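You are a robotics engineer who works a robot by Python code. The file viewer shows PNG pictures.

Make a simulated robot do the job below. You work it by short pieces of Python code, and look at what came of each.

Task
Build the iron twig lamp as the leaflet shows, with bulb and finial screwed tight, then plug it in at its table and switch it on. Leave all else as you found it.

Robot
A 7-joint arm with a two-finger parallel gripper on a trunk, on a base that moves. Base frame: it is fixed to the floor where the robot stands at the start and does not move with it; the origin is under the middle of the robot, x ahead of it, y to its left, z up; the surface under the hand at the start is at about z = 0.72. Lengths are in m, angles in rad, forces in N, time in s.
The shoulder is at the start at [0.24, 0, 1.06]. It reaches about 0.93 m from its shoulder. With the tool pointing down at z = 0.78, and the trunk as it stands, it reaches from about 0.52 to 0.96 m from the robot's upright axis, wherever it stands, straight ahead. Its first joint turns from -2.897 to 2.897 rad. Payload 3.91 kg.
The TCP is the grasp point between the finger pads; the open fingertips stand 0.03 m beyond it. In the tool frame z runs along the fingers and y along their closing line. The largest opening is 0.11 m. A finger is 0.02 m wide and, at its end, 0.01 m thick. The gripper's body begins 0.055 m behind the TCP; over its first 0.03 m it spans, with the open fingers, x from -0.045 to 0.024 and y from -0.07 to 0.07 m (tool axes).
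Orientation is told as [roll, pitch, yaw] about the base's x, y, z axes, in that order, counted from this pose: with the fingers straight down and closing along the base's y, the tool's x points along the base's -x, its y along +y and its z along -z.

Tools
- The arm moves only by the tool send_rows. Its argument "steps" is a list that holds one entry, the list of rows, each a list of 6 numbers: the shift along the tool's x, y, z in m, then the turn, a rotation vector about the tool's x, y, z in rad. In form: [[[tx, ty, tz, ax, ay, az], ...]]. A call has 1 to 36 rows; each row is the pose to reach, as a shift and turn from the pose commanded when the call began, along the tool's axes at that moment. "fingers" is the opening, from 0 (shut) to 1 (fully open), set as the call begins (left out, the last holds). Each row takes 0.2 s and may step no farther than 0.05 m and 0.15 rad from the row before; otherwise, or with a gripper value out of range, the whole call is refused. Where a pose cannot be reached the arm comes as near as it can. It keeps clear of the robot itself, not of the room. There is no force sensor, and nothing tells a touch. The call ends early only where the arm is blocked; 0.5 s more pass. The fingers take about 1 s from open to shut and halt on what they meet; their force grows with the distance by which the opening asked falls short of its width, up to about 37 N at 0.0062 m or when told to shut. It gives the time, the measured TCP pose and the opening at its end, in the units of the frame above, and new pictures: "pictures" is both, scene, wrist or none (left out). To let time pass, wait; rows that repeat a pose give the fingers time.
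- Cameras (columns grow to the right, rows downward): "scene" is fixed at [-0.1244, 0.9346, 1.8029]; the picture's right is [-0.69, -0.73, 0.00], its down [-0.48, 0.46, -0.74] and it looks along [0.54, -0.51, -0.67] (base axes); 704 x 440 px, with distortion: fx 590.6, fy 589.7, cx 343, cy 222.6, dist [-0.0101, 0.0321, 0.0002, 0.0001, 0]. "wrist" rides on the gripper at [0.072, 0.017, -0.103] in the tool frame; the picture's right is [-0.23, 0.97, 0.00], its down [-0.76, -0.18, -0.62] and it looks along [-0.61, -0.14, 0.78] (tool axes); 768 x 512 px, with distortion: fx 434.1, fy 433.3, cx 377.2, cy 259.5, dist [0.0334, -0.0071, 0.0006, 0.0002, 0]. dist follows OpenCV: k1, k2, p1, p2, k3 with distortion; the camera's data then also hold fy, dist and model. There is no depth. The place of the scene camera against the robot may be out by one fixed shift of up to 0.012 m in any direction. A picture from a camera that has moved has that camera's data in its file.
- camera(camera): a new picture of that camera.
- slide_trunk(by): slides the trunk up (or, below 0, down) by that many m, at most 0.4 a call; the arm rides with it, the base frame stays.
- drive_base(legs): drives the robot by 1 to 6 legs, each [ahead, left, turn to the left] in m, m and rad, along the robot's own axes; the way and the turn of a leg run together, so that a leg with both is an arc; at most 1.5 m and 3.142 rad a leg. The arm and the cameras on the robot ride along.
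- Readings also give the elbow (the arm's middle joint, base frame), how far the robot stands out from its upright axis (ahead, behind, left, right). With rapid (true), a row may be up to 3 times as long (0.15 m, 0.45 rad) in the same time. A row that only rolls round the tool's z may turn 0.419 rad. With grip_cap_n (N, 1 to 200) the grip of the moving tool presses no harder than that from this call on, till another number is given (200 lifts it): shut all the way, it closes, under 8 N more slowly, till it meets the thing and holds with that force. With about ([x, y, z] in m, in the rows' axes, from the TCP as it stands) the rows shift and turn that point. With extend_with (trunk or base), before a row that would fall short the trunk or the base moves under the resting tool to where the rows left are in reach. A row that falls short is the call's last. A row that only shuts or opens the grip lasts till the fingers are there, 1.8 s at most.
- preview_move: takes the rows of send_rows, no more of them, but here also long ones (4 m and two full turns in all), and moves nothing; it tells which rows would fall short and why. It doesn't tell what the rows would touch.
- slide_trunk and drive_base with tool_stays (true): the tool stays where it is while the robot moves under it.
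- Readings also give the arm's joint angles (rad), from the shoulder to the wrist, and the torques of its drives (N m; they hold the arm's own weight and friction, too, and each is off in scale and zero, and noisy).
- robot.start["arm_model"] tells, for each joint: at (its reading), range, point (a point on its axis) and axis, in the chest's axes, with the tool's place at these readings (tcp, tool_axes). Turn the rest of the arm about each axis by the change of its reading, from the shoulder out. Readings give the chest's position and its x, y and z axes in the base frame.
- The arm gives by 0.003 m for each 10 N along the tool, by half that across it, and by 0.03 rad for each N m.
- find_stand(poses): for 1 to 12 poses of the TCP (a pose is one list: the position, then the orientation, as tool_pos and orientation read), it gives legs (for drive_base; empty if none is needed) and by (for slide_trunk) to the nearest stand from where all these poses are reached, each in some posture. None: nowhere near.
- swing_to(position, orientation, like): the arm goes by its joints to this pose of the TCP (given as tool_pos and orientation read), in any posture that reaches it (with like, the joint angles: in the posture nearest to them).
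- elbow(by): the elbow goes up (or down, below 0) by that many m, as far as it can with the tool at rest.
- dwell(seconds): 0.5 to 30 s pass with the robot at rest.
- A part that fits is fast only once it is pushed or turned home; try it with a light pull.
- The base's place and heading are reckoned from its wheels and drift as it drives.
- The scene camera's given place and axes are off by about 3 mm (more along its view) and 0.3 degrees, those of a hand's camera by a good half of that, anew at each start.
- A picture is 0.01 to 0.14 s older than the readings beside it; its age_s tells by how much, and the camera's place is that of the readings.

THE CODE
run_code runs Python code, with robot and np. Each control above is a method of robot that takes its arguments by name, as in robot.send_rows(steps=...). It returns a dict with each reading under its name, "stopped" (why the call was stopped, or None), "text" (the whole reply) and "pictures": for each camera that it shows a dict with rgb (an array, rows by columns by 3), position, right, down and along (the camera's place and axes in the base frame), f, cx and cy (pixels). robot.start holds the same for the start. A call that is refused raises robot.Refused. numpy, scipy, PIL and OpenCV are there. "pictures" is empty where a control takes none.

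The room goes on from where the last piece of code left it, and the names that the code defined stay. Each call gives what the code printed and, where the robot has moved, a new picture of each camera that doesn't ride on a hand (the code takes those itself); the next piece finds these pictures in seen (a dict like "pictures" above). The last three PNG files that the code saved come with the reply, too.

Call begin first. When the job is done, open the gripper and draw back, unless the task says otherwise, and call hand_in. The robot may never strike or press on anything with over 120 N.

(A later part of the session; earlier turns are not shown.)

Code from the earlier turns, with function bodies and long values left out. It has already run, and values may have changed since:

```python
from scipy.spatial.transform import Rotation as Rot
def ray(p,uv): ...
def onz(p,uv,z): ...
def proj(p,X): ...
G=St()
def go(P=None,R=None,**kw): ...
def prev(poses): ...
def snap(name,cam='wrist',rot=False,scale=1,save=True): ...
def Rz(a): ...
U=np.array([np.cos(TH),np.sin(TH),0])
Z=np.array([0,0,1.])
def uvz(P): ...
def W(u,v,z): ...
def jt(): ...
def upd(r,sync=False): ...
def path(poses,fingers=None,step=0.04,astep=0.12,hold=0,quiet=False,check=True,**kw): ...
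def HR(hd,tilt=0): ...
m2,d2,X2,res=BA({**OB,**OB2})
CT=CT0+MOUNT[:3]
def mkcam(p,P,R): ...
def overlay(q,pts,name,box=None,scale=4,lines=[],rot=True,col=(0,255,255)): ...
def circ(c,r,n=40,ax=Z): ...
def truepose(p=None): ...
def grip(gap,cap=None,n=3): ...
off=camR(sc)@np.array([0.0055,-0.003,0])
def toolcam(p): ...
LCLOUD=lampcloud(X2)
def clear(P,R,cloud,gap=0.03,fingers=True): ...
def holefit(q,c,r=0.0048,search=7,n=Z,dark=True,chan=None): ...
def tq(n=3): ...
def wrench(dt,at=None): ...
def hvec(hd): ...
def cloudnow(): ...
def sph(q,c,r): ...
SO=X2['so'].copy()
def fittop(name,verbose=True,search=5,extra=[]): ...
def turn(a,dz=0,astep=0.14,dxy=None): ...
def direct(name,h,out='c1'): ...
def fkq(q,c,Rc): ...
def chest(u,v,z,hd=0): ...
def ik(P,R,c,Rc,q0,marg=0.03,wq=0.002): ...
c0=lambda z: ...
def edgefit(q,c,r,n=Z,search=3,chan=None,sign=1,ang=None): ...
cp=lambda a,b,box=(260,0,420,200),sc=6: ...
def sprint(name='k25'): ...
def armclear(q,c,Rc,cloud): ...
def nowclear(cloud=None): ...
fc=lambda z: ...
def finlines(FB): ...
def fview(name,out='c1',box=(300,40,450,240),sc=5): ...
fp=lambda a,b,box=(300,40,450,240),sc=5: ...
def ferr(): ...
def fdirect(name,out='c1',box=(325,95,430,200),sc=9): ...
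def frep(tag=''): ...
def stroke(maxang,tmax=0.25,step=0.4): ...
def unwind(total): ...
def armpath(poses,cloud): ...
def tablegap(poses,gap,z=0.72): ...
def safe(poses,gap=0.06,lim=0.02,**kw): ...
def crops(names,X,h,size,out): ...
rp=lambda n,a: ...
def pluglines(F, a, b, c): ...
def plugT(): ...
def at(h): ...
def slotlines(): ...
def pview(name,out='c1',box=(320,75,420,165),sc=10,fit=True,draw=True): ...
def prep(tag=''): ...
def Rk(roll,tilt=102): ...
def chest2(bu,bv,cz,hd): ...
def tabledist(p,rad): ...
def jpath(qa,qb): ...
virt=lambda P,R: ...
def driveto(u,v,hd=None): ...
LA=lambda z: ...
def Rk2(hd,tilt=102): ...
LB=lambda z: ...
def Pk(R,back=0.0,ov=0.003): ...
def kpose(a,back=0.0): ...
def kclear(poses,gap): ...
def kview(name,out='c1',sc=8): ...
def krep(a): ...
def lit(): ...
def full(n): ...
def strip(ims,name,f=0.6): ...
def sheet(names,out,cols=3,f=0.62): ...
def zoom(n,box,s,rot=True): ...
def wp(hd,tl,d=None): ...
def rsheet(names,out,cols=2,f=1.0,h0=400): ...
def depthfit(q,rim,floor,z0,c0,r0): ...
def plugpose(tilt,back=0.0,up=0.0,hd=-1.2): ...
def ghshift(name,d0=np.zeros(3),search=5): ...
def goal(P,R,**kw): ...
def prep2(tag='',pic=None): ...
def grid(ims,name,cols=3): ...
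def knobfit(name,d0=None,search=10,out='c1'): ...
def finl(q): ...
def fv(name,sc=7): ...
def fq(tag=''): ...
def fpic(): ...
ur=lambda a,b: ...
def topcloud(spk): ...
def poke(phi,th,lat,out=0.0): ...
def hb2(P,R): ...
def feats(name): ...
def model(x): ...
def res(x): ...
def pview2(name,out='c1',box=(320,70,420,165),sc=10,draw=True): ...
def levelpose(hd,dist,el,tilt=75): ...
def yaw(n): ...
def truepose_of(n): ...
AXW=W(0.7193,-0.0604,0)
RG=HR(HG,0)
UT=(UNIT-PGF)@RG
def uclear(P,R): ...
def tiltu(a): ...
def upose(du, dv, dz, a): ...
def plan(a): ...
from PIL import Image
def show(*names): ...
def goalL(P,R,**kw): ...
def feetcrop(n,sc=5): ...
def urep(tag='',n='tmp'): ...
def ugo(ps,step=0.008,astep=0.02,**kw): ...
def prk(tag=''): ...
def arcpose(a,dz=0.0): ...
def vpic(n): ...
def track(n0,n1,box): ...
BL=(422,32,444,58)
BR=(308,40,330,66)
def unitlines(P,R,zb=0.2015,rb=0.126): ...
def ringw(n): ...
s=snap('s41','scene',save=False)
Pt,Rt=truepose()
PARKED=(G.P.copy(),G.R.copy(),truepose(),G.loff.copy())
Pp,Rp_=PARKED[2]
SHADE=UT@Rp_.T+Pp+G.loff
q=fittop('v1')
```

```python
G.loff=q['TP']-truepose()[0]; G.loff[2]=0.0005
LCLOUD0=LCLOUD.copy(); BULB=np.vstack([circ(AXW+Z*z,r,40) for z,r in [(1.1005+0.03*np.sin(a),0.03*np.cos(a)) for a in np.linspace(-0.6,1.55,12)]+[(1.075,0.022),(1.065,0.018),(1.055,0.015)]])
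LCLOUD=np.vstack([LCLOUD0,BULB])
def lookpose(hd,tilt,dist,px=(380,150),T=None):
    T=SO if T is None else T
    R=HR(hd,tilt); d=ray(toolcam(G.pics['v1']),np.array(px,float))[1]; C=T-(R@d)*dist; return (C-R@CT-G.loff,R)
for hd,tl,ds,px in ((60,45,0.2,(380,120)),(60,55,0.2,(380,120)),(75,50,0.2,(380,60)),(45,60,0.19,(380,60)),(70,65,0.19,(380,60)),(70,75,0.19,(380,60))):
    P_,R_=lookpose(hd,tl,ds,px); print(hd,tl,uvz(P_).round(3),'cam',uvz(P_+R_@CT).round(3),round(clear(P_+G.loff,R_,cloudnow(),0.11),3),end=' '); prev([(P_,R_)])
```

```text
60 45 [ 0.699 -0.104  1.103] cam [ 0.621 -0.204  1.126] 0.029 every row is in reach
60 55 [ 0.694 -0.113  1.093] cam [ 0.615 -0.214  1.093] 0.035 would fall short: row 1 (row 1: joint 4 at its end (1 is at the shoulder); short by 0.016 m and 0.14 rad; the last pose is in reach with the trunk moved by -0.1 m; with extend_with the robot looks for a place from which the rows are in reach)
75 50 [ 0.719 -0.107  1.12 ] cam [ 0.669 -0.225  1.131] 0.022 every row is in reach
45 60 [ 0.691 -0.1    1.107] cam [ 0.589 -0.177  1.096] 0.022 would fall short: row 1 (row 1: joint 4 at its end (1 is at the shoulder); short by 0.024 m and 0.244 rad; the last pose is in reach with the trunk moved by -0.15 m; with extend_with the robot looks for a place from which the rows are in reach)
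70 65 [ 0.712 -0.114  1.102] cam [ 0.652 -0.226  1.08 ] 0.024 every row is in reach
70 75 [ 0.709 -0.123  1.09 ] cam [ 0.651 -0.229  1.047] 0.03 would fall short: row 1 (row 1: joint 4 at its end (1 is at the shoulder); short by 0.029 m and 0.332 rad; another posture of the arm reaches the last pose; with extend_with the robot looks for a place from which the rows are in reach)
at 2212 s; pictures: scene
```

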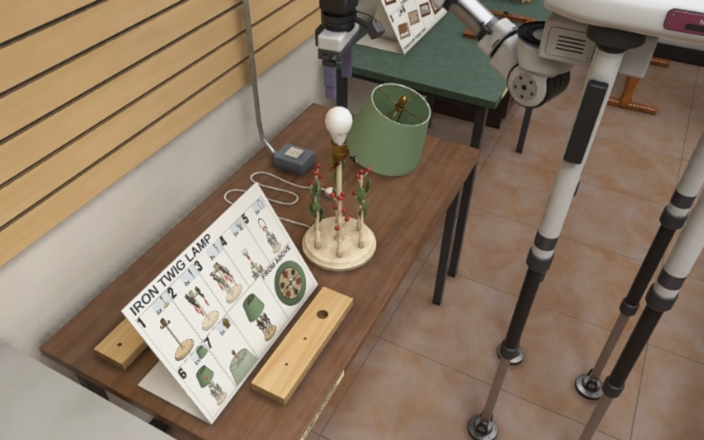

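```python
grip(0.11)
LP=lookpose(75,60,0.195,(380,70))
VIA=(LP[0]+Z*0.07-hvec(75)*0.03,HR(60,40))
safe([VIA,LP],gap=0.11,lim=0.018,step=0.02,astep=0.08,hold=3); jt()
p=snap('sv0',rot=True,scale=1.5); Pt,Rt=truepose(p); q=mkcam(p,Pt+G.loff,Rt); u=proj(q,[SO])[0].round().astype(int); print(u)
SVB=(u[0]-70,max(u[1]-60,0),u[0]+70,u[1]+90)
overlay(q,[],'c1',box=SVB,scale=7);
```

```text
gap asked 0.11 got 0.1098 None
hand 0.020->0.020 arm 0.068->0.068 table [0.3912 0.4338 0.3608 0.3608 0.3376 0.3789]
t=2218.0 pos [0.7143 0.1204 1.1069] ori [-0.004 -1.047  1.643] gap 0.1098 err mm [-0.5 -1.9  2.4] aerr [-0.    -0.002  0.002] stop None
q [ 0.967  1.093 -1.199  2.459  1.442 -1.121  0.075] elbow uvz [ 0.5813 -0.5736  1.0079] roll room [2.967, -2.967]
[381  66]
at 2218 s; pictures: scene, sv0.png, c1.png
```

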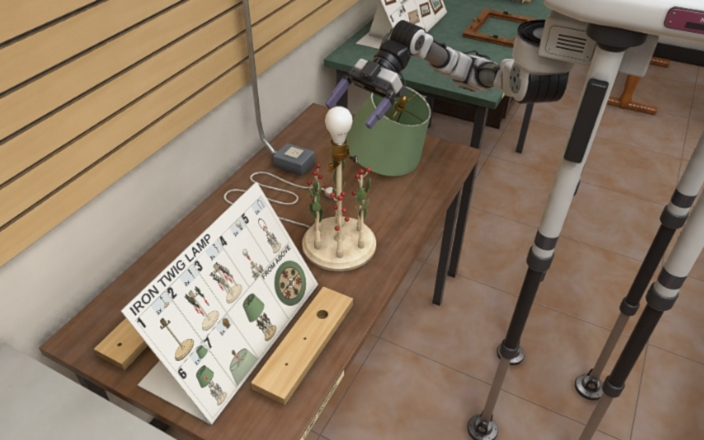

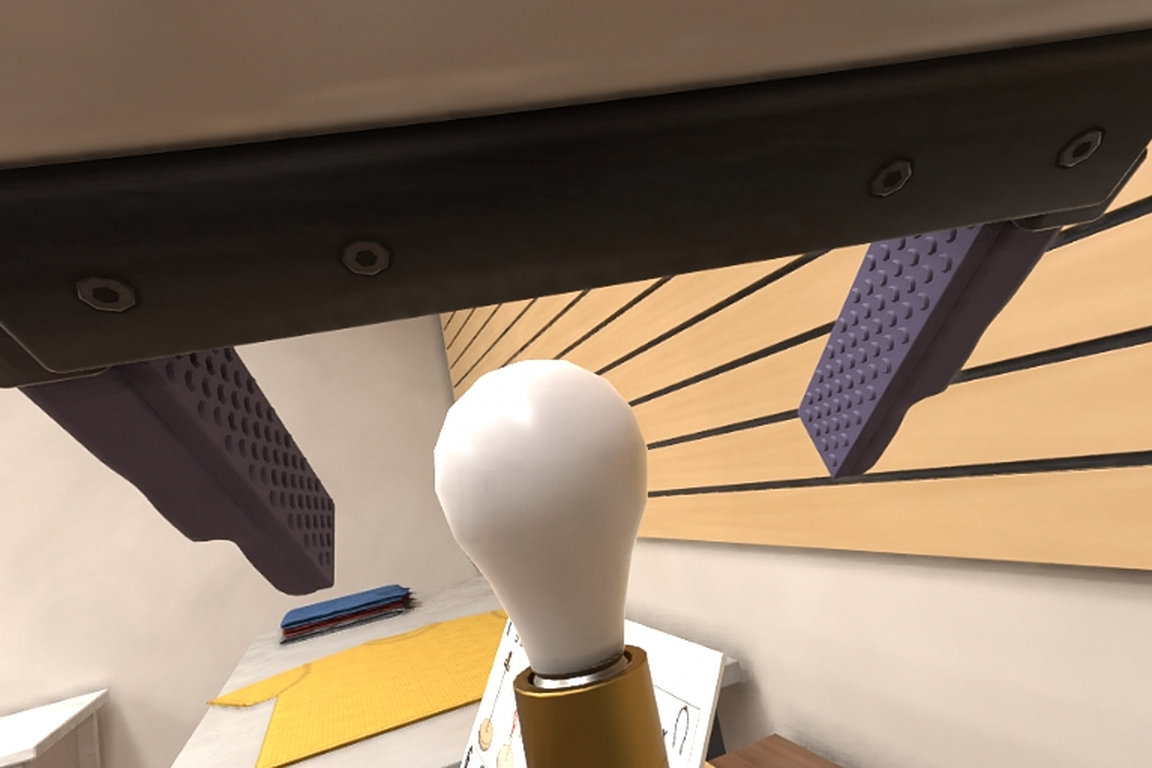

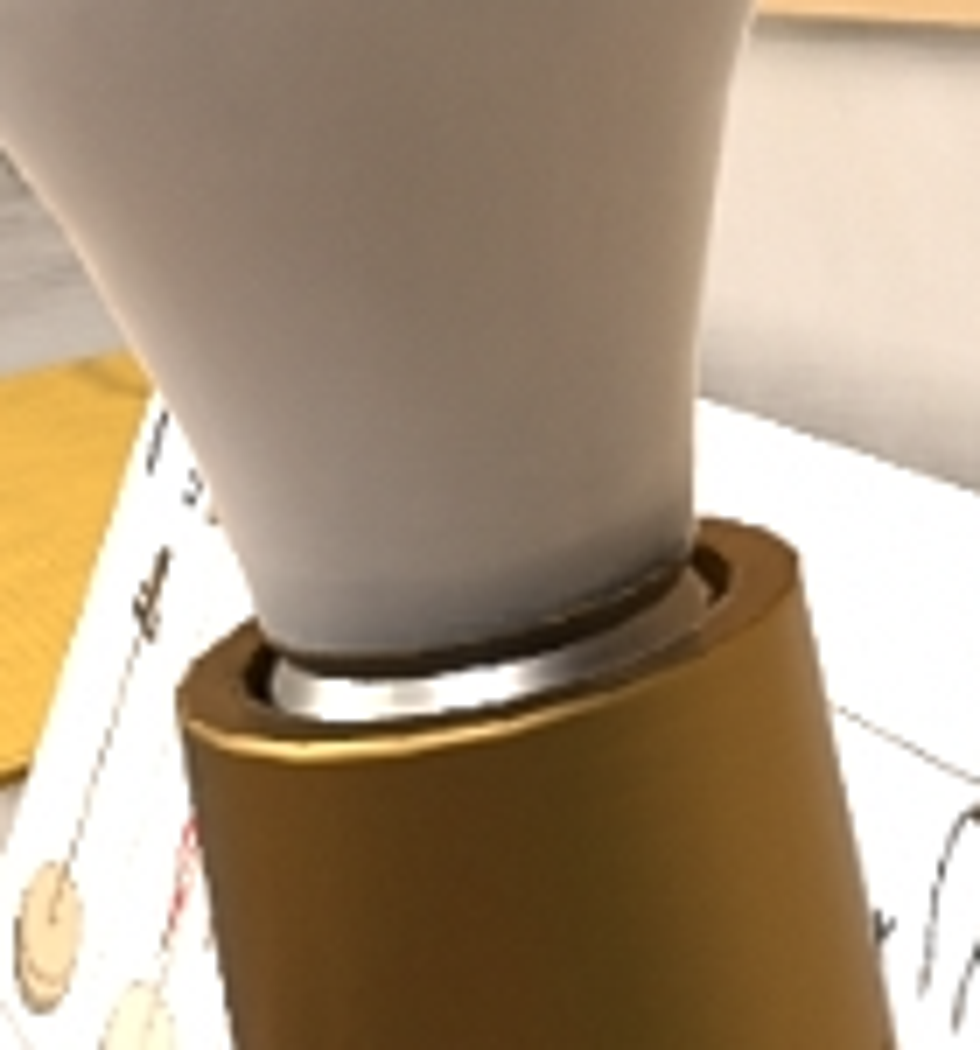

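```python
RB=HR(30,0)
safe([VIA,(AXW+Z*1.19-G.loff,RB)],gap=0.11,lim=0.018,step=0.02,astep=0.08,hold=2); jt()
grip(0.08)
q=fittop('v2'); G.loff=q['TP']-truepose()[0]; G.loff[2]=0.0005; print(uvz(G.loff)*1000)
goalL(SO+Z*0.09,RB,step=0.012,hold=2,quiet=True); goalL(SO+Z*0.0575,RB,step=0.008,hold=2); jt()
q=fittop('v3'); print(uvz(q['TP']-SO)*1000,(uvz(truepose()[0]+G.loff-SO)*1000).round(1))
t=toolcam(G.pics['v3']); overlay(t,[],'c1',box=(210,0,570,330),scale=3,lines=[sph(t,np.zeros(3),0.0296)]);
```

```text
hand 0.021->0.048 arm 0.098->0.198 table [0.401  0.4429 0.3681 0.3675 0.3503 0.3917]
t=2222.0 pos [0.6997 0.1825 1.1909] ori [-0.004 -0.004  0.853] gap 0.1098 err mm [-2.6 -0.5  1.4] aerr [ 0.    -0.006  0.   ] stop None
q [ 0.337  1.953 -1.246  1.796  2.021 -1.778  1.051] elbow uvz [ 0.6916 -0.3992  1.3062] roll room [1.92, -4.014]
gap asked 0.08 got 0.0797 None
cL [ 2.2 -3.8] 10.5 0.72 -10.1 False
cR [-0.4 -0.7] 41.1 0.08 35.8 True
corr [ 0.2  0.4  0.   0.  -0.   0. ] 0.0
[-4.1345 -6.3843  0.5   ]
t=2226.2 pos [0.7031 0.1831 1.1014] ori [-0.004 -0.004  0.853] gap 0.0797 err mm [-0.9 -0.1  0.8] aerr [ 0.    -0.006  0.   ] stop None
q [ 0.356  1.836 -1.37   1.92   1.885 -1.662  1.087] elbow uvz [ 0.7033 -0.4142  1.264 ] roll room [1.92, -4.014]
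cL [0.5 0.8] 31.7 0.12 27.6 True
cR [0.8 0.5] 40.3 0.08 35.9 True
corr [-0.1 -0.4 -0.  -0.1 -0.   1.7] 0.09
[ 0.6689 -0.7315 57.3599] [ 0.9 -0.4 57.4]
at 2226 s; pictures: scene, c1.png
```

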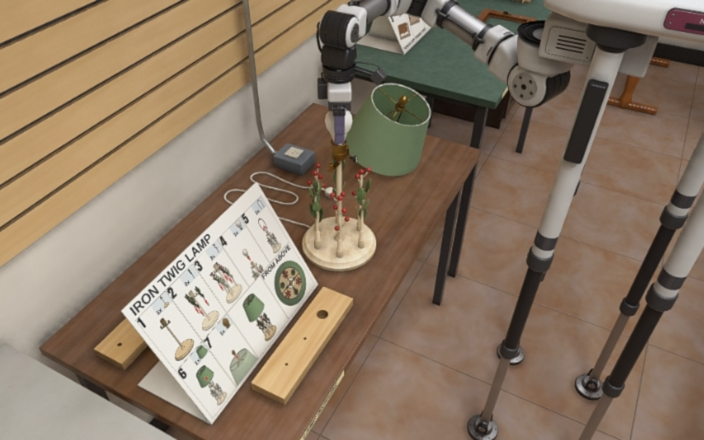

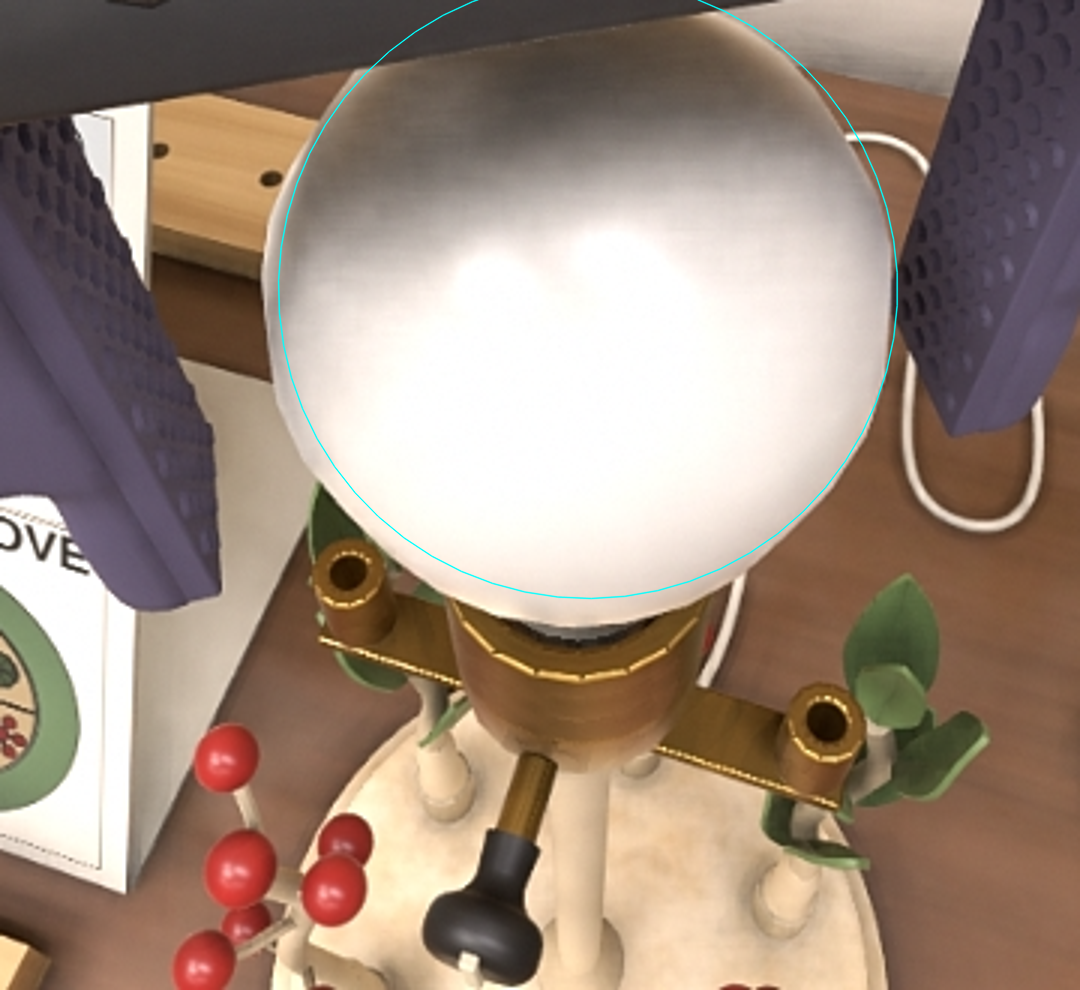

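```python
go(G.P+G.R@np.array([0.0003,0.0006,0]),hold=2,quiet=True); G.t0=tq(4); G.ang=0.0
s=snap('sb0','scene',save=False)
def cupyaw(p,Pt,Rt):
    q=mkcam(p,Pt+G.loff,Rt); X=[]
    for k in ('cL','cR'):
        c0=AXW+Rz(G.ly)@(X2[k]-AXW)
        uv,sc_,rms,lo=holefit(q,c0,r=0.0029,search=7,chan=lambda g:40*np.log(g[...,0]+4))
        if sc_>18 and rms<0.4: X.append(onz(q,uv,c0[2]))
    if len(X)<2: return np.nan,np.array([np.nan]*3)
    d=X[0]-X[1]; d0=X2['cL']-X2['cR']; y=np.arctan2(np.cross(d0,d)[2],d0@d); G.ly=y
    return y,uvz((X[0]+X[1])/2-(X2['cL']+X2['cR'])/2)
G.ly=0.0; BL_=[]
def brep(tag=''):
    t=tq(2); F=wrench(t-G.t0); n='bt%d'%len(BL_); p=snap(n,save=False); Pt,Rt=truepose(p); y,c_=cupyaw(p,Pt,Rt)
    hy=Rot.from_matrix(Rt@RB.T).as_rotvec()[2]; BL_.append((G.ang,-hy,y,t[6]-G.t0[6]))
    print(tag,n,'cmd %.3f'%G.ang,'hand %.4f'%-hy,'lamp %.4f'%-y,'c',(c_[:2]*1000).round(1),'t7 %.3f'%(t[6]-G.t0[6]),'z %.1f'%((Pt-SO)[2]*1000),'F',F[:3],'gap',G.r['finger_gap']); return t[6]-G.t0[6],y,F
brep('open'); grip(0,cap=5,n=6); grip(0,cap=20,n=3); brep('grip')
go(G.P-Z*0.0012,quiet=True,hold=1); brep('press')
y0=G.ly
for i in range(8):
    turn(0.012); G.ang+=0.012; t7,y,F=brep()
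    if abs(t7)>1.0 or abs(y-y0)>0.02: break
```

```text
open bt0 cmd 0.000 hand -0.0009 lamp 0.0022 c [0.6 0.1] t7 -0.005 z 57.8 F [0.21 0.11 0.01] gap 0.0797
gap asked 0 got 0.0591 None
gap asked 0 got 0.0585 None
grip bt1 cmd 0.000 hand -0.0006 lamp 0.0025 c [0.7 0.1] t7 0.030 z 58.6 F [ 0.55 -1.12 -0.2 ] gap 0.0585
press bt2 cmd 0.000 hand -0.0006 lamp 0.0025 c [0.7 0. ] t7 0.010 z 58.7 F [ 2.02 -0.94  2.88] gap 0.0585
 bt3 cmd 0.012 hand 0.0001 lamp 0.0023 c [0.7 0.2] t7 0.265 z 58.7 F [ 1.4  -0.08  3.19] gap 0.0585
 bt4 cmd 0.024 hand 0.0036 lamp 0.0022 c [0.5 1.3] t7 0.495 z 58.9 F [ 1.45 -0.21  3.46] gap 0.0586
 bt5 cmd 0.036 hand 0.0189 lamp 0.0040 c [0.2 0.6] t7 0.475 z 58.7 F [ 0.72 -0.96  3.44] gap 0.0586
 bt6 cmd 0.048 hand 0.0308 lamp 0.0027 c [0.1 0.6] t7 0.500 z 58.3 F [ 1.12 -0.88  3.08] gap 0.0583
 bt7 cmd 0.060 hand 0.0441 lamp 0.0031 c [-0.1  0.6] t7 0.535 z 58.8 F [2.46 0.72 3.56] gap 0.0582
 bt8 cmd 0.072 hand 0.0573 lamp 0.0022 c [0.1 0.7] t7 0.295 z 58.9 F [ 1.6  -0.12  3.53] gap 0.0581
 bt9 cmd 0.084 hand 0.0641 lamp 0.0037 c [0.3 0.4] t7 0.580 z 58.1 F [ 1.64 -0.19  3.39] gap 0.0581
 bt10 cmd 0.096 hand 0.0739 lamp 0.0028 c [0.3 0.8] t7 0.600 z 58.4 F [ 1.3  -0.49  3.28] gap 0.0581
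at 2244 s; pictures: scene
```

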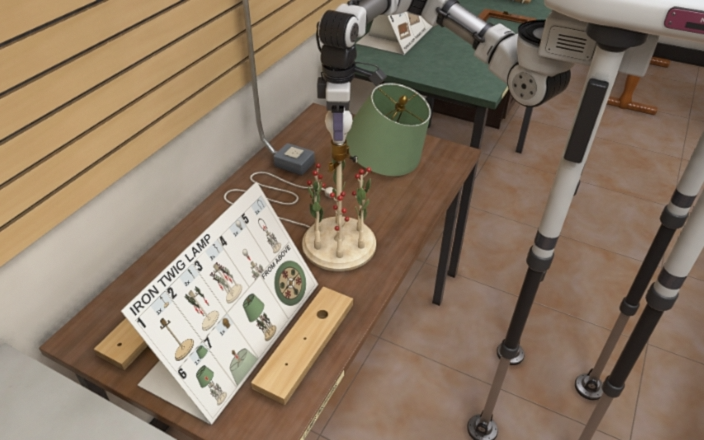

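```python
for i in range(6):
    turn(0.05); G.ang+=0.05; t7,y,F=brep()
    if abs(t7)>1.0 or abs(y-y0)>0.02: break
def silh(n,c=(380,228)):
    g=G.pics[n]['rgb'].astype(float); return g
rows=[overlay(toolcam(G.pics[n]),[],None,box=(260,100,500,260),scale=3) for n in ('bt2','bt10','bt12','bt14',"bt%d"%(len(BL_)-1))]
grid(rows,'c1',2)
grip(0.08,n=4); turn(-0.02); G.ang-=0.02
s=snap('sb1','scene',save=False)
Image.fromarray(np.hstack([np.array(Image.fromarray(G.pics[n]['rgb']).crop((315,100,365,170)).resize((500,700),Image.BICUBIC)) for n in ('s41','sb0','sb1')])).save('c2.png')
```

```text
bt11 cmd 0.146 hand 0.1237 lamp 0.0043 c [-0.3 -0. ] t7 0.710 z 58.1 F [-2.43 -2.65  2.03] gap 0.0583
 bt12 cmd 0.196 hand 0.1777 lamp 0.0042 c [0.  0.4] t7 0.800 z 57.3 F [ 0.45 -0.8   2.99] gap 0.0584
 bt13 cmd 0.246 hand 0.2208 lamp 0.0043 c [-0.1  0.5] t7 0.745 z 57.2 F [-0.61 -1.57 -0.36] gap 0.0584
 bt14 cmd 0.296 hand 0.2743 lamp 0.0040 c [-0.4  0.6] t7 0.670 z 57.5 F [-0.35 -1.34 -0.  ] gap 0.0582
 bt15 cmd 0.346 hand 0.3258 lamp 0.0043 c [0.1 0.7] t7 0.575 z 57.2 F [-0.9  -1.04 -0.03] gap 0.0587
 bt16 cmd 0.396 hand 0.3780 lamp 0.0034 c [0.3 0.2] t7 0.590 z 57.7 F [-1.48 -1.82 -0.34] gap 0.0582
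gap asked 0.08 got 0.0802 None
at 2253 s; pictures: scene, c1.png, c2.png
```

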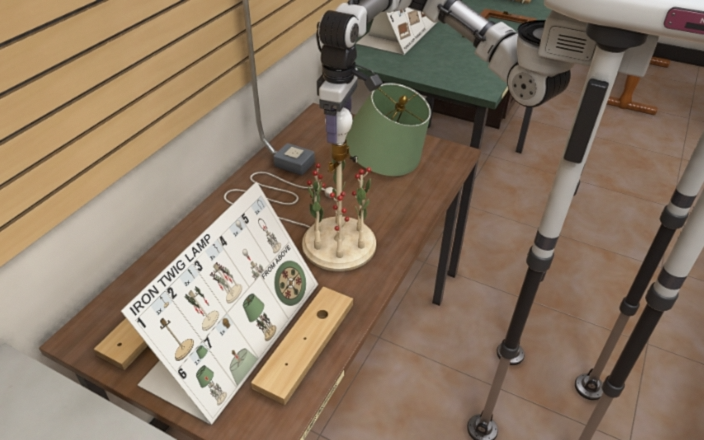

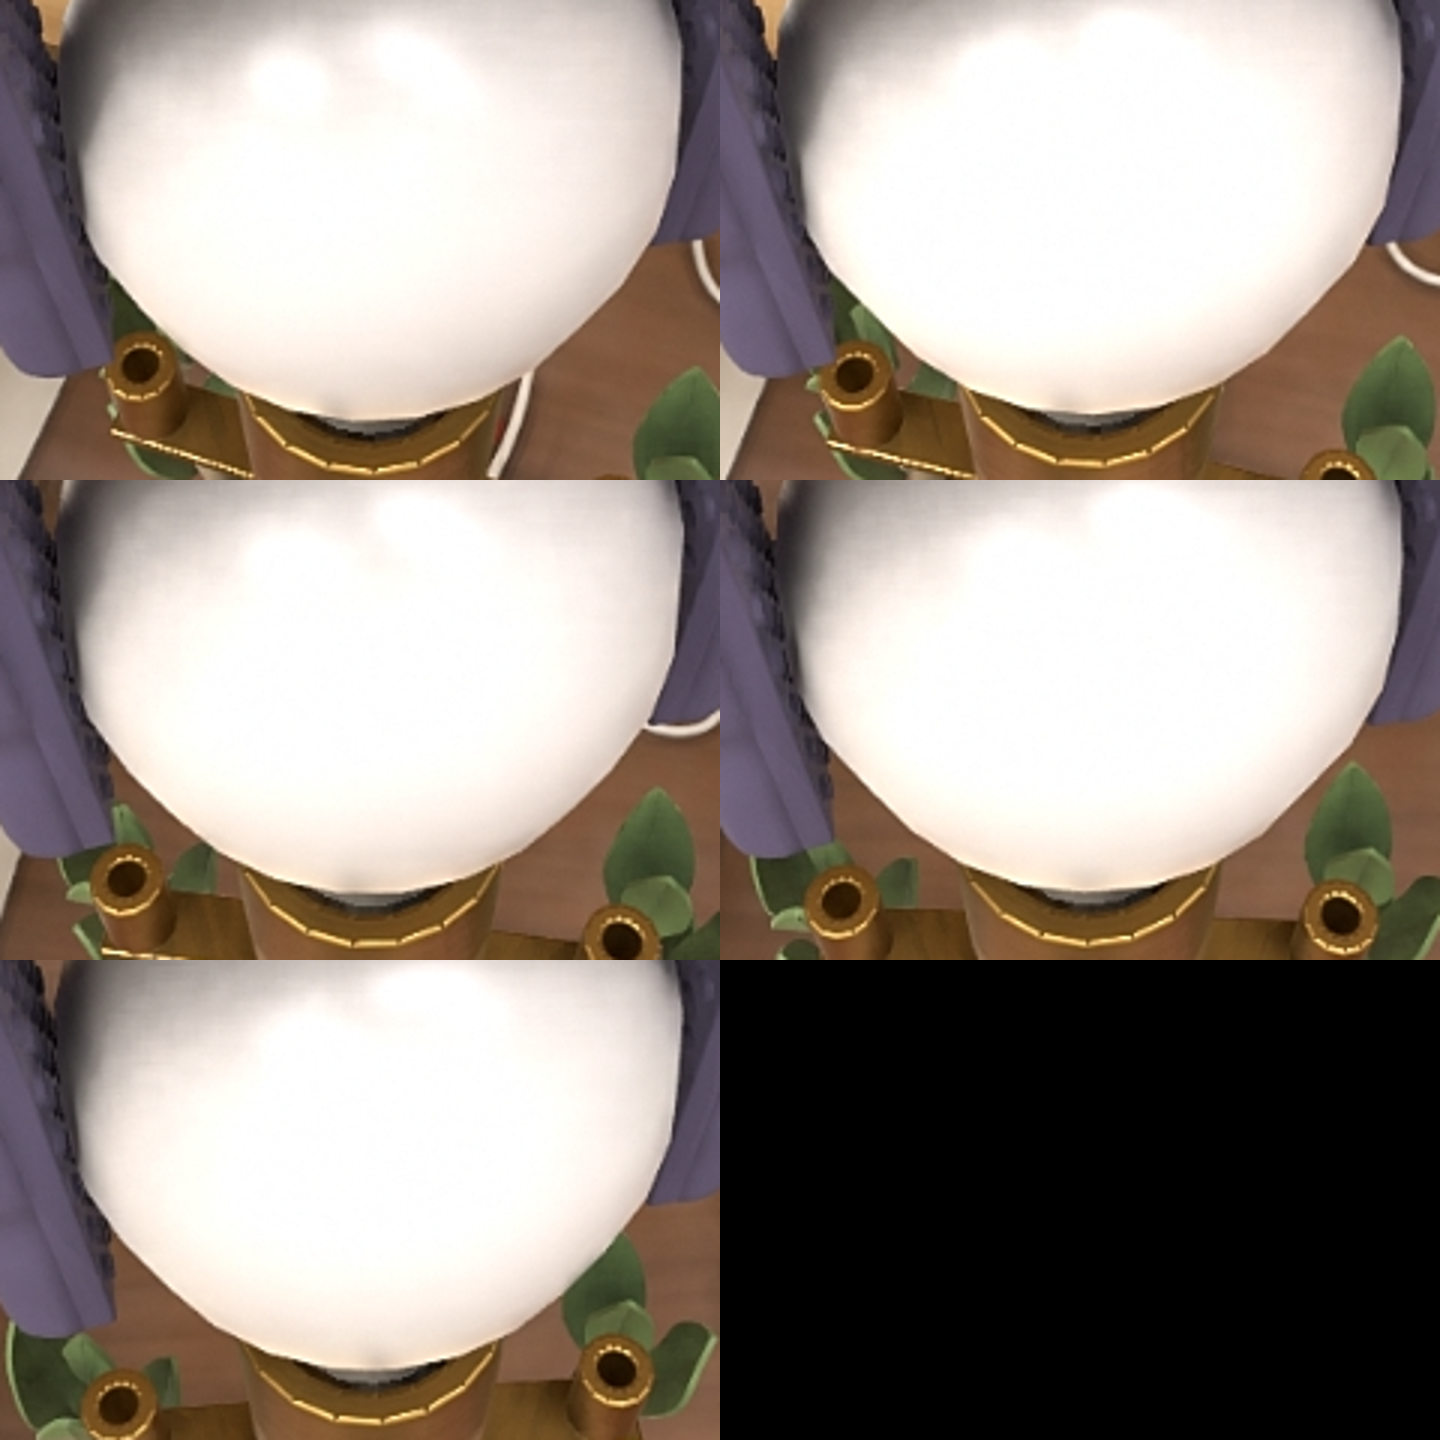

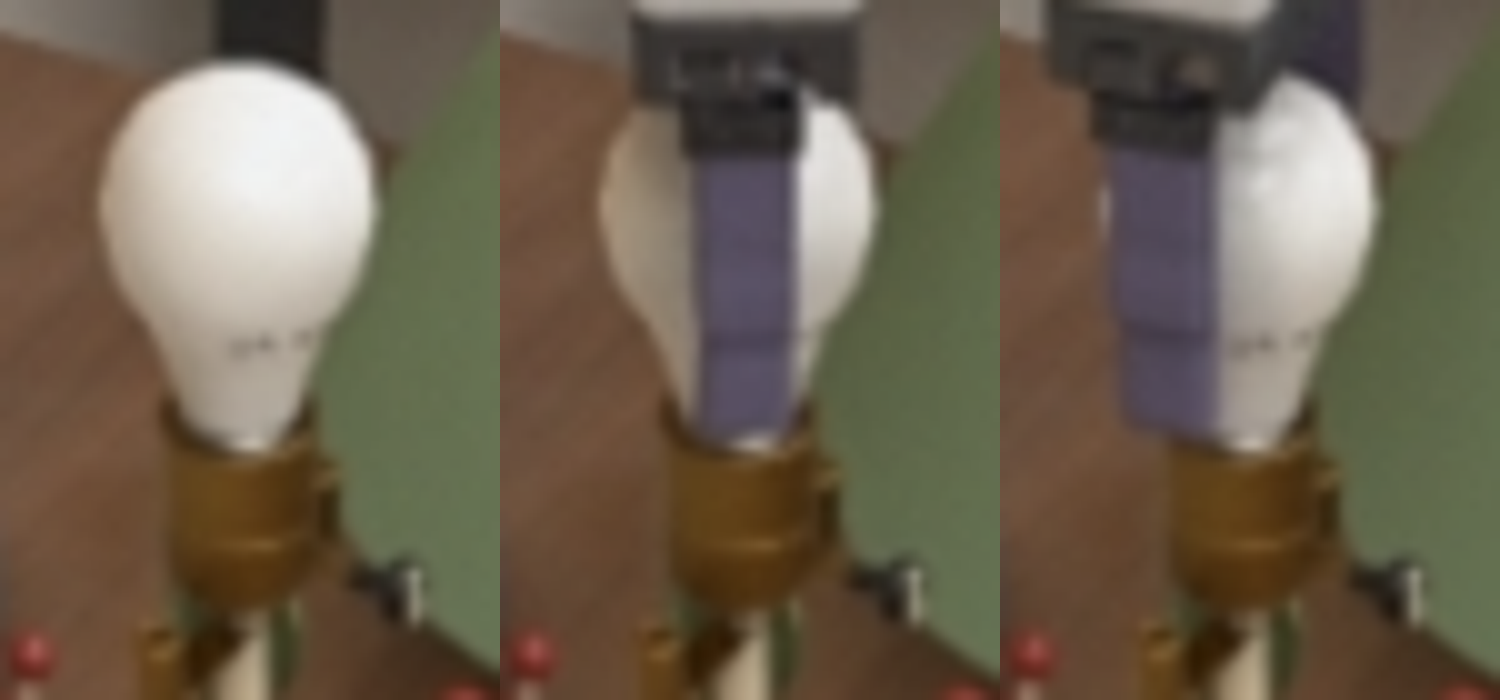

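```python
goalL(SO+Z*0.0575+W(0.0004,0.0003,0),RB,hold=2,quiet=True); G.ang=0.0; G.t0=tq(4)
brep('open'); grip(0,cap=5,n=6); grip(0,cap=20,n=3); grip(0,cap=200,n=3); brep('grip')
go(G.P-Z*0.002,quiet=True,hold=1); brep('press'); y0=G.ly
for i in range(14):
    a=0.012 if i<6 else 0.04
    turn(a); G.ang+=a; t7,y,F=brep()
    if abs(t7)>1.7 or abs(y-y0)>0.025: break
s=snap('sb2','scene',save=False)
Image.fromarray(np.hstack([np.array(Image.fromarray(G.pics[n]['rgb']).crop((315,100,365,170)).resize((500,700),Image.BICUBIC)) for n in ('s41','sb1','sb2')])).save('c2.png')
```

```text
open bt17 cmd 0.000 hand -0.0019 lamp 0.0041 c [-0.4  0.2] t7 -0.022 z 55.7 F [-0.13  0.34  0.34] gap 0.0802
gap asked 0 got 0.0591 None
gap asked 0 got 0.0583 None
gap asked 0 got 0.0577 None
grip bt18 cmd 0.000 hand -0.0015 lamp 0.0042 c [-0.3  0.2] t7 -0.028 z 55.7 F [ 1.28 -1.21 -0.03] gap 0.0577
press bt19 cmd 0.000 hand -0.0019 lamp 0.0045 c [-0.3  0.2] t7 -0.048 z 55.7 F [0.92 0.1  5.87] gap 0.0577
 bt20 cmd 0.012 hand -0.0017 lamp 0.0040 c [-0.3  0.2] t7 0.292 z 55.7 F [ 2.51 -2.    5.9 ] gap 0.0577
 bt21 cmd 0.024 hand -0.0012 lamp 0.0037 c [-0.4  0.2] t7 0.548 z 55.7 F [ 1.89 -0.74  6.11] gap 0.0577
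 bt22 cmd 0.036 hand 0.0024 lamp 0.0034 c [0.  0.5] t7 1.052 z 56.0 F [ 1.96 -1.64  6.01] gap 0.0577
 bt23 cmd 0.048 hand 0.0183 lamp 0.0055 c [0.3 1. ] t7 0.927 z 56.3 F [5.2  0.89 7.03] gap 0.0577
 bt24 cmd 0.060 hand 0.0245 lamp 0.0046 c [-0.7  0.6] t7 1.038 z 55.7 F [ 5.32 -0.67  6.58] gap 0.0577
 bt25 cmd 0.072 hand 0.0374 lamp 0.0042 c [-0.2  0.5] t7 1.083 z 56.0 F [ 3.35 -2.39  5.6 ] gap 0.0577
 bt26 cmd 0.112 hand 0.0746 lamp 0.0052 c [0.7 0.6] t7 1.208 z 55.9 F [ 4.64 -2.07  5.47] gap 0.0576
 bt27 cmd 0.152 hand 0.1076 lamp 0.0060 c [ 0.1 -0.2] t7 1.328 z 56.5 F [ 4.42 -2.25  5.13] gap 0.0576
 bt28 cmd 0.192 hand 0.1456 lamp 0.0052 c [-0.5  0.8] t7 1.438 z 55.5 F [ 4.01 -2.27  5.03] gap 0.058
 bt29 cmd 0.232 hand 0.1847 lamp 0.0062 c [ 0.  -0.1] t7 1.432 z 55.7 F [ 3.57 -3.24  4.91] gap 0.0578
 bt30 cmd 0.272 hand 0.2273 lamp 0.0049 c [-0.7  0.9] t7 1.323 z 55.9 F [ 2.86 -2.67  2.55] gap 0.058
 bt31 cmd 0.312 hand 0.2716 lamp 0.0062 c [-0.5  0.3] t7 1.222 z 55.2 F [ 2.3  -3.83  3.01] gap 0.0578
 bt32 cmd 0.352 hand 0.3193 lamp 0.0068 c [-1.   2.2] t7 1.162 z 55.8 F [ 2.67 -3.48  2.88] gap 0.0577
 bt33 cmd 0.392 hand 0.3578 lamp 0.0067 c [0.2 1.2] t7 1.103 z 56.1 F [ 1.15 -3.47  2.3 ] gap 0.0577
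at 2278 s; pictures: scene, c2.png
```

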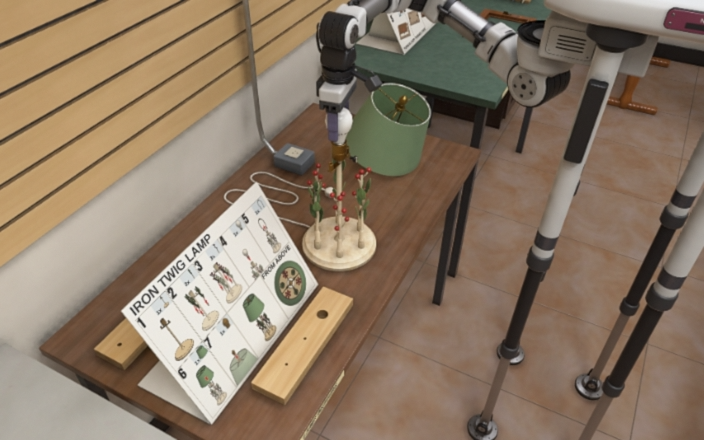

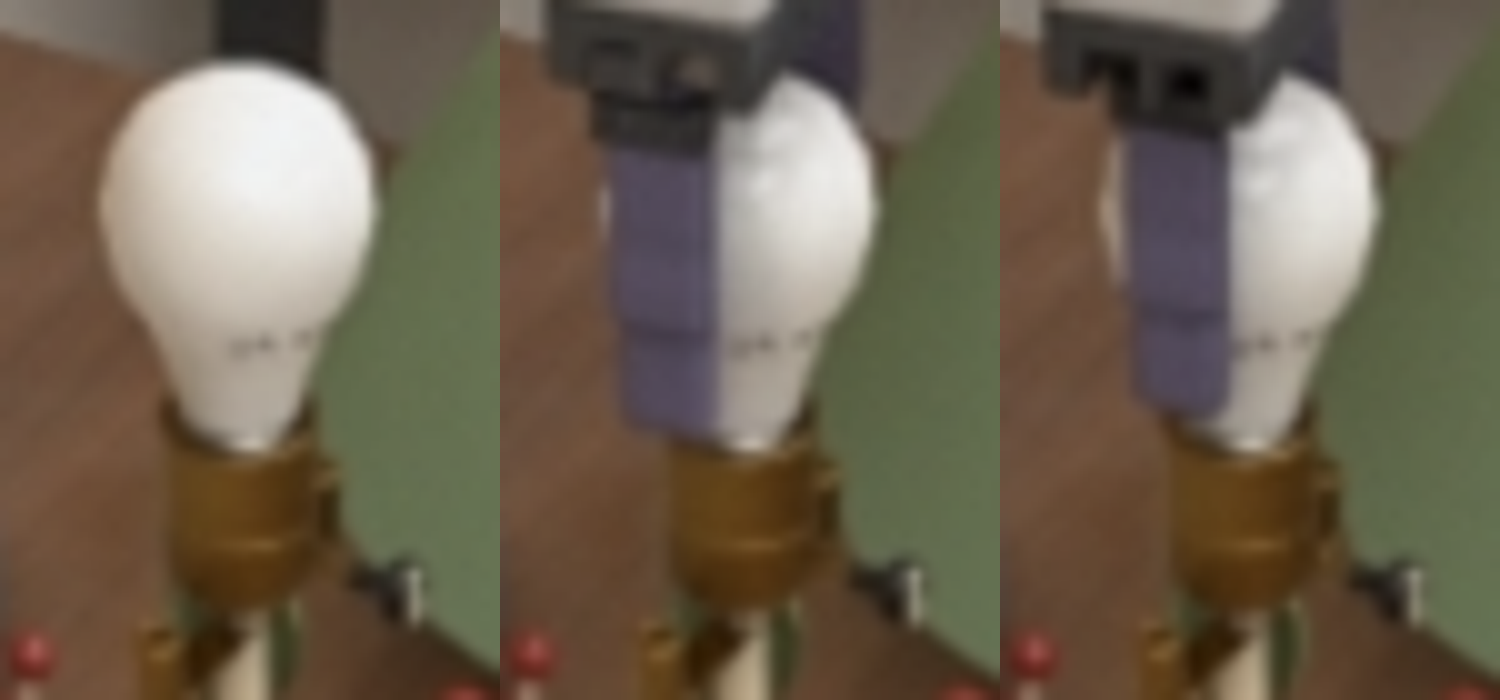

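```python
grip(0.08,n=4); turn(-0.03); G.ang-=0.03; goalL(SO+Z*0.057+W(0.0004,0.0,0),G.R,hold=2,quiet=True); G.t0=tq(4)
brep('open'); grip(0,cap=5,n=6); grip(0,cap=200,n=4); brep('grip'); y0=G.ly
for i in range(12):
    a=0.008 if i<6 else 0.04
    turn(-a); G.ang-=a; t7,y,F=brep()
    if abs(t7)>1.7 or abs(y-y0)>0.025: break
s=snap('sb3','scene',save=False)
Image.fromarray(np.hstack([np.array(Image.fromarray(G.pics[n]['rgb']).crop((315,100,365,170)).resize((500,700),Image.BICUBIC)) for n in ('s41','sb2','sb3')])).save('c2.png')
N=len(BL_); grid([overlay(toolcam(G.pics['bt%d'%k]),[],None,box=(260,100,500,260),scale=3) for k in (N-13,N-7,N-4,N-1)],'c1',2)
```

```text
gap asked 0.08 got 0.08 None
open bt34 cmd 0.362 hand 0.3574 lamp 0.0059 c [-0.4  0.3] t7 -0.017 z 57.3 F [-0.23 -0.25  0.15] gap 0.08
gap asked 0 got 0.0588 None
gap asked 0 got 0.0578 None
grip bt35 cmd 0.362 hand 0.3580 lamp 0.0054 c [-0.3  0.4] t7 0.012 z 57.4 F [ 0.61 -2.89 -0.25] gap 0.0578
 bt36 cmd 0.354 hand 0.3555 lamp 0.0079 c [-0.5  0.9] t7 -0.113 z 56.9 F [ 1.26 -2.14 -0.65] gap 0.0578
 bt37 cmd 0.346 hand 0.3510 lamp 0.0067 c [0.7 1. ] t7 -0.158 z 56.6 F [ 1.16 -1.61 -0.05] gap 0.0578
 bt38 cmd 0.338 hand 0.3383 lamp 0.0064 c [-0.2  0.2] t7 -0.148 z 57.0 F [ 1.33 -2.03 -0.01] gap 0.0578
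 bt39 cmd 0.330 hand 0.3352 lamp 0.0070 c [-0.1  0.5] t7 -0.128 z 57.2 F [ 1.42 -1.59 -0.24] gap 0.0578
 bt40 cmd 0.322 hand 0.3213 lamp 0.0064 c [0.7 0.6] t7 -0.138 z 57.9 F [ 1.43 -1.76 -0.28] gap 0.0578
 bt41 cmd 0.314 hand 0.3185 lamp 0.0081 c [-0.2  0.8] t7 -0.148 z 57.0 F [ 1.65 -1.46 -0.43] gap 0.0578
 bt42 cmd 0.274 hand 0.2780 lamp 0.0056 c [-0.2  0.3] t7 -0.122 z 57.4 F [ 1.71 -1.4  -0.32] gap 0.0578
 bt43 cmd 0.234 hand 0.2413 lamp 0.0069 c [0.1 0.4] t7 -0.138 z 57.3 F [ 2.37 -0.65 -0.18] gap 0.0578
 bt44 cmd 0.194 hand 0.1969 lamp 0.0071 c [-0.4 -0.3] t7 -0.118 z 56.8 F [ 2.3  -0.76 -0.3 ] gap 0.0578
 bt45 cmd 0.154 hand 0.1573 lamp 0.0081 c [0.7 0.7] t7 -0.108 z 57.7 F [ 2.1  -1.11  0.01] gap 0.0578
 bt46 cmd 0.114 hand 0.1181 lamp 0.0076 c [-0.1 -0.1] t7 -0.098 z 57.4 F [ 2.43 -0.76 -0.08] gap 0.0578
 bt47 cmd 0.074 hand 0.0774 lamp 0.0069 c [-0.1  0. ] t7 -0.113 z 57.9 F [ 2.24 -0.96  0.  ] gap 0.0578
at 2302 s; pictures: scene, c2.png, c1.png
```

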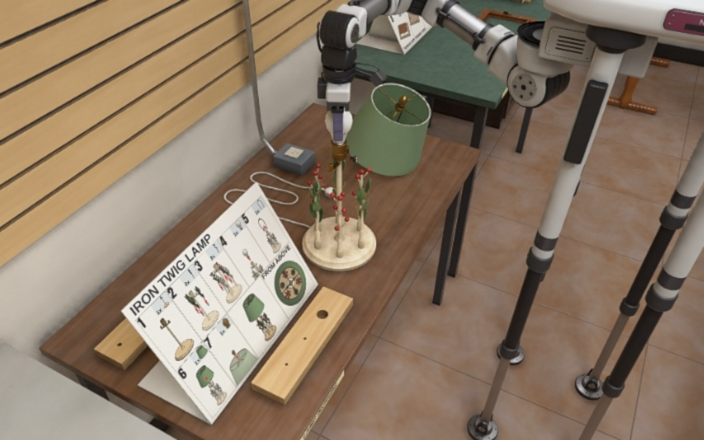

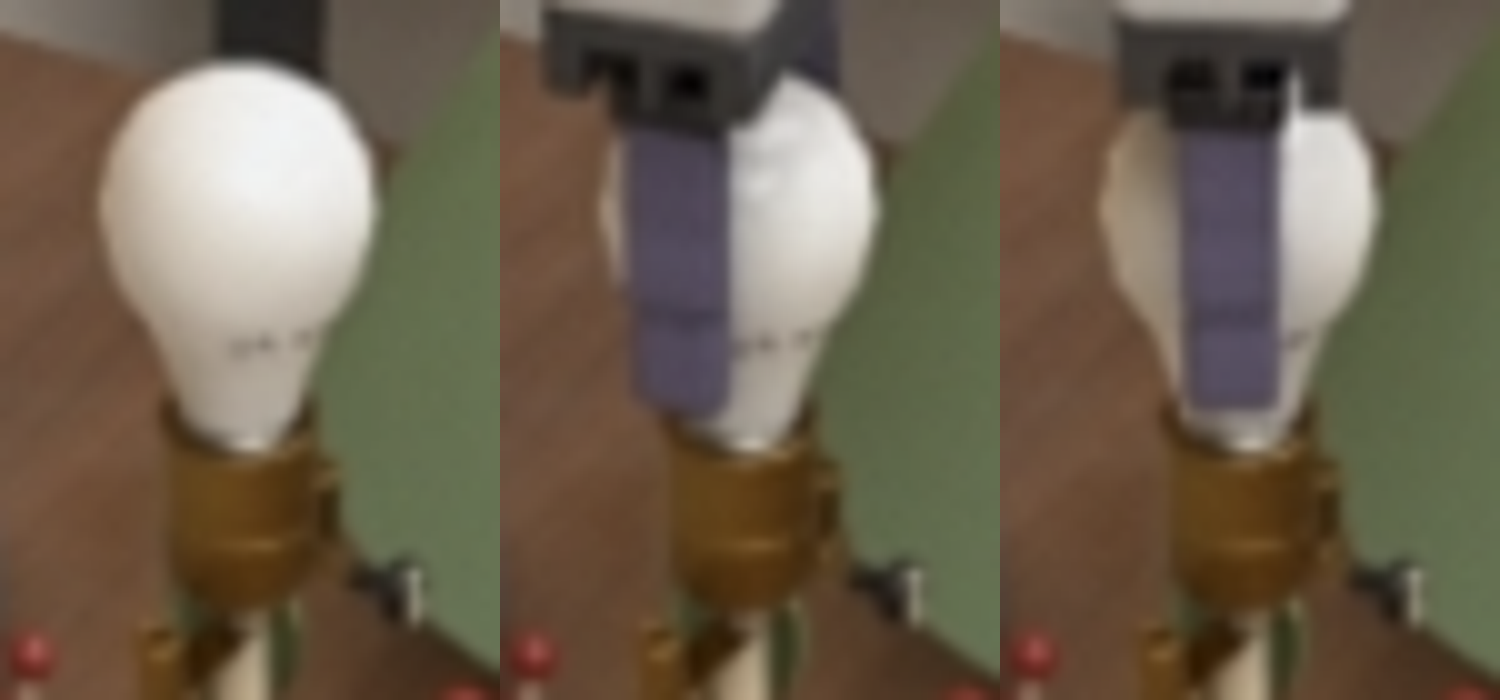

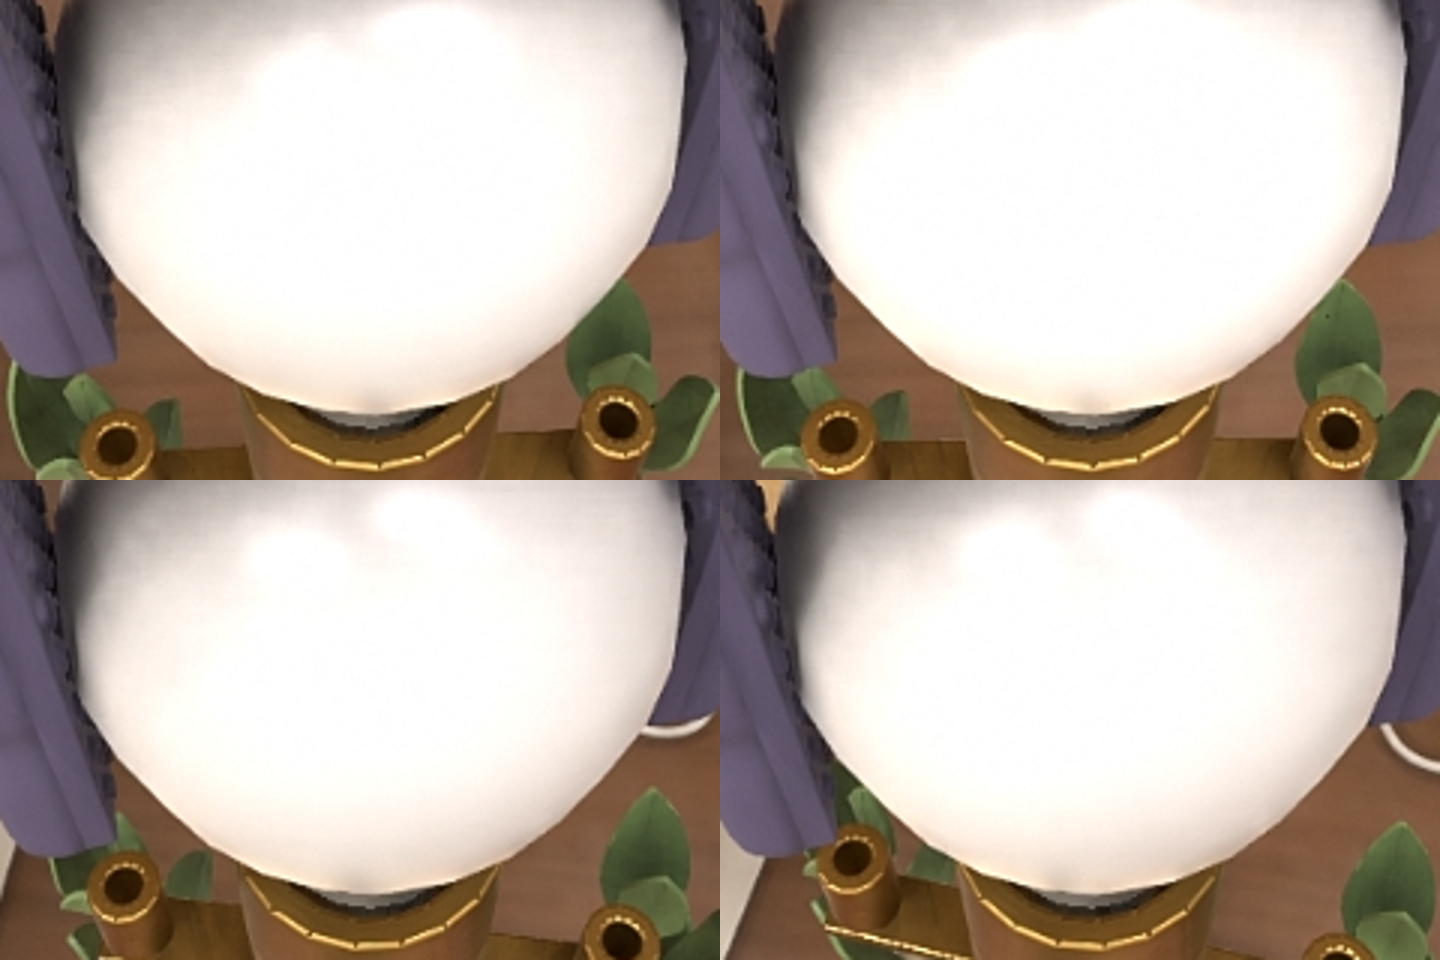

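```python
def bq(tag=''):
    t=tq(3); F=wrench(t-G.t0); Pt,Rt=truepose(); lagr=Rot.from_matrix(G.R@Rt.T).as_rotvec()[2]
    print(tag,'from stop %.2f'%(G.ang-0.362),'j7 %.2f'%G.r['joint angles'][6],'t7 %.3f'%(t[6]-G.t0[6]),'lag %.4f'%lagr,'z %.1f'%((Pt-SO)[2]*1000),'F',F[:3]); return t[6]-G.t0[6]
for i in range(10):
    turn(-0.2,0.00012); G.ang-=0.2; bq('out')
for i in range(11):
    turn(0.2,-0.00012); G.ang+=0.2; bq('in ')
```

```text
out from stop -0.49 j7 0.97 t7 -0.019 lag 0.0007 z 57.4 F [ 2.64 -0.47 -0.61]
out from stop -0.69 j7 0.77 t7 -0.009 lag -0.0062 z 57.0 F [ 3.65 -0.06  0.38]
out from stop -0.89 j7 0.58 t7 0.004 lag -0.0041 z 57.8 F [ 4.22 -0.    0.36]
out from stop -1.09 j7 0.38 t7 -0.009 lag -0.0044 z 56.9 F [4.81 0.23 0.18]
out from stop -1.29 j7 0.18 t7 0.001 lag -0.0065 z 57.5 F [5.27 0.34 0.41]
out from stop -1.49 j7 -0.03 t7 -0.022 lag -0.0036 z 57.7 F [ 3.49 -0.68 -0.24]
out from stop -1.69 j7 -0.22 t7 -0.013 lag -0.0031 z 57.8 F [4.64 0.2  0.13]
out from stop -1.89 j7 -0.41 t7 -0.019 lag -0.0017 z 57.7 F [5.14 0.41 0.92]
out from stop -2.09 j7 -0.62 t7 -0.029 lag -0.0032 z 57.4 F [ 3.64 -0.13  0.35]
out from stop -2.29 j7 -0.82 t7 -0.003 lag -0.0028 z 57.2 F [5.21 0.72 0.72]
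in  from stop -2.09 j7 -0.62 t7 0.037 lag -0.0004 z 57.6 F [ 3.93 -0.55 -0.04]
in  from stop -1.89 j7 -0.43 t7 0.018 lag -0.0024 z 58.5 F [ 3.42 -0.61 -0.26]
in  from stop -1.69 j7 -0.24 t7 0.001 lag -0.0018 z 57.7 F [ 2.38 -1.03 -0.54]
in  from stop -1.49 j7 -0.04 t7 0.021 lag -0.0013 z 57.6 F [ 2.67 -1.22 -0.37]
in  from stop -1.29 j7 0.15 t7 0.007 lag -0.0025 z 57.6 F [ 2.43 -1.97 -0.43]
in  from stop -1.09 j7 0.34 t7 0.004 lag -0.0027 z 57.2 F [ 1.82 -1.89 -0.14]
in  from stop -0.89 j7 0.53 t7 0.021 lag -0.0014 z 57.0 F [ 0.61 -2.92 -0.55]
in  from stop -0.69 j7 0.74 t7 0.021 lag -0.0035 z 56.8 F [ 2.03 -1.68 -0.1 ]
in  from stop -0.49 j7 0.94 t7 0.007 lag -0.0017 z 57.1 F [ 1.48 -3.03 -0.69]
in  from stop -0.29 j7 1.14 t7 0.084 lag -0.0046 z 56.5 F [ 1.98 -1.83 -0.06]
in  from stop -0.09 j7 1.33 t7 0.134 lag -0.0098 z 57.4 F [ 1.78 -2.74 -0.27]
at 2336 s; pictures: scene
```

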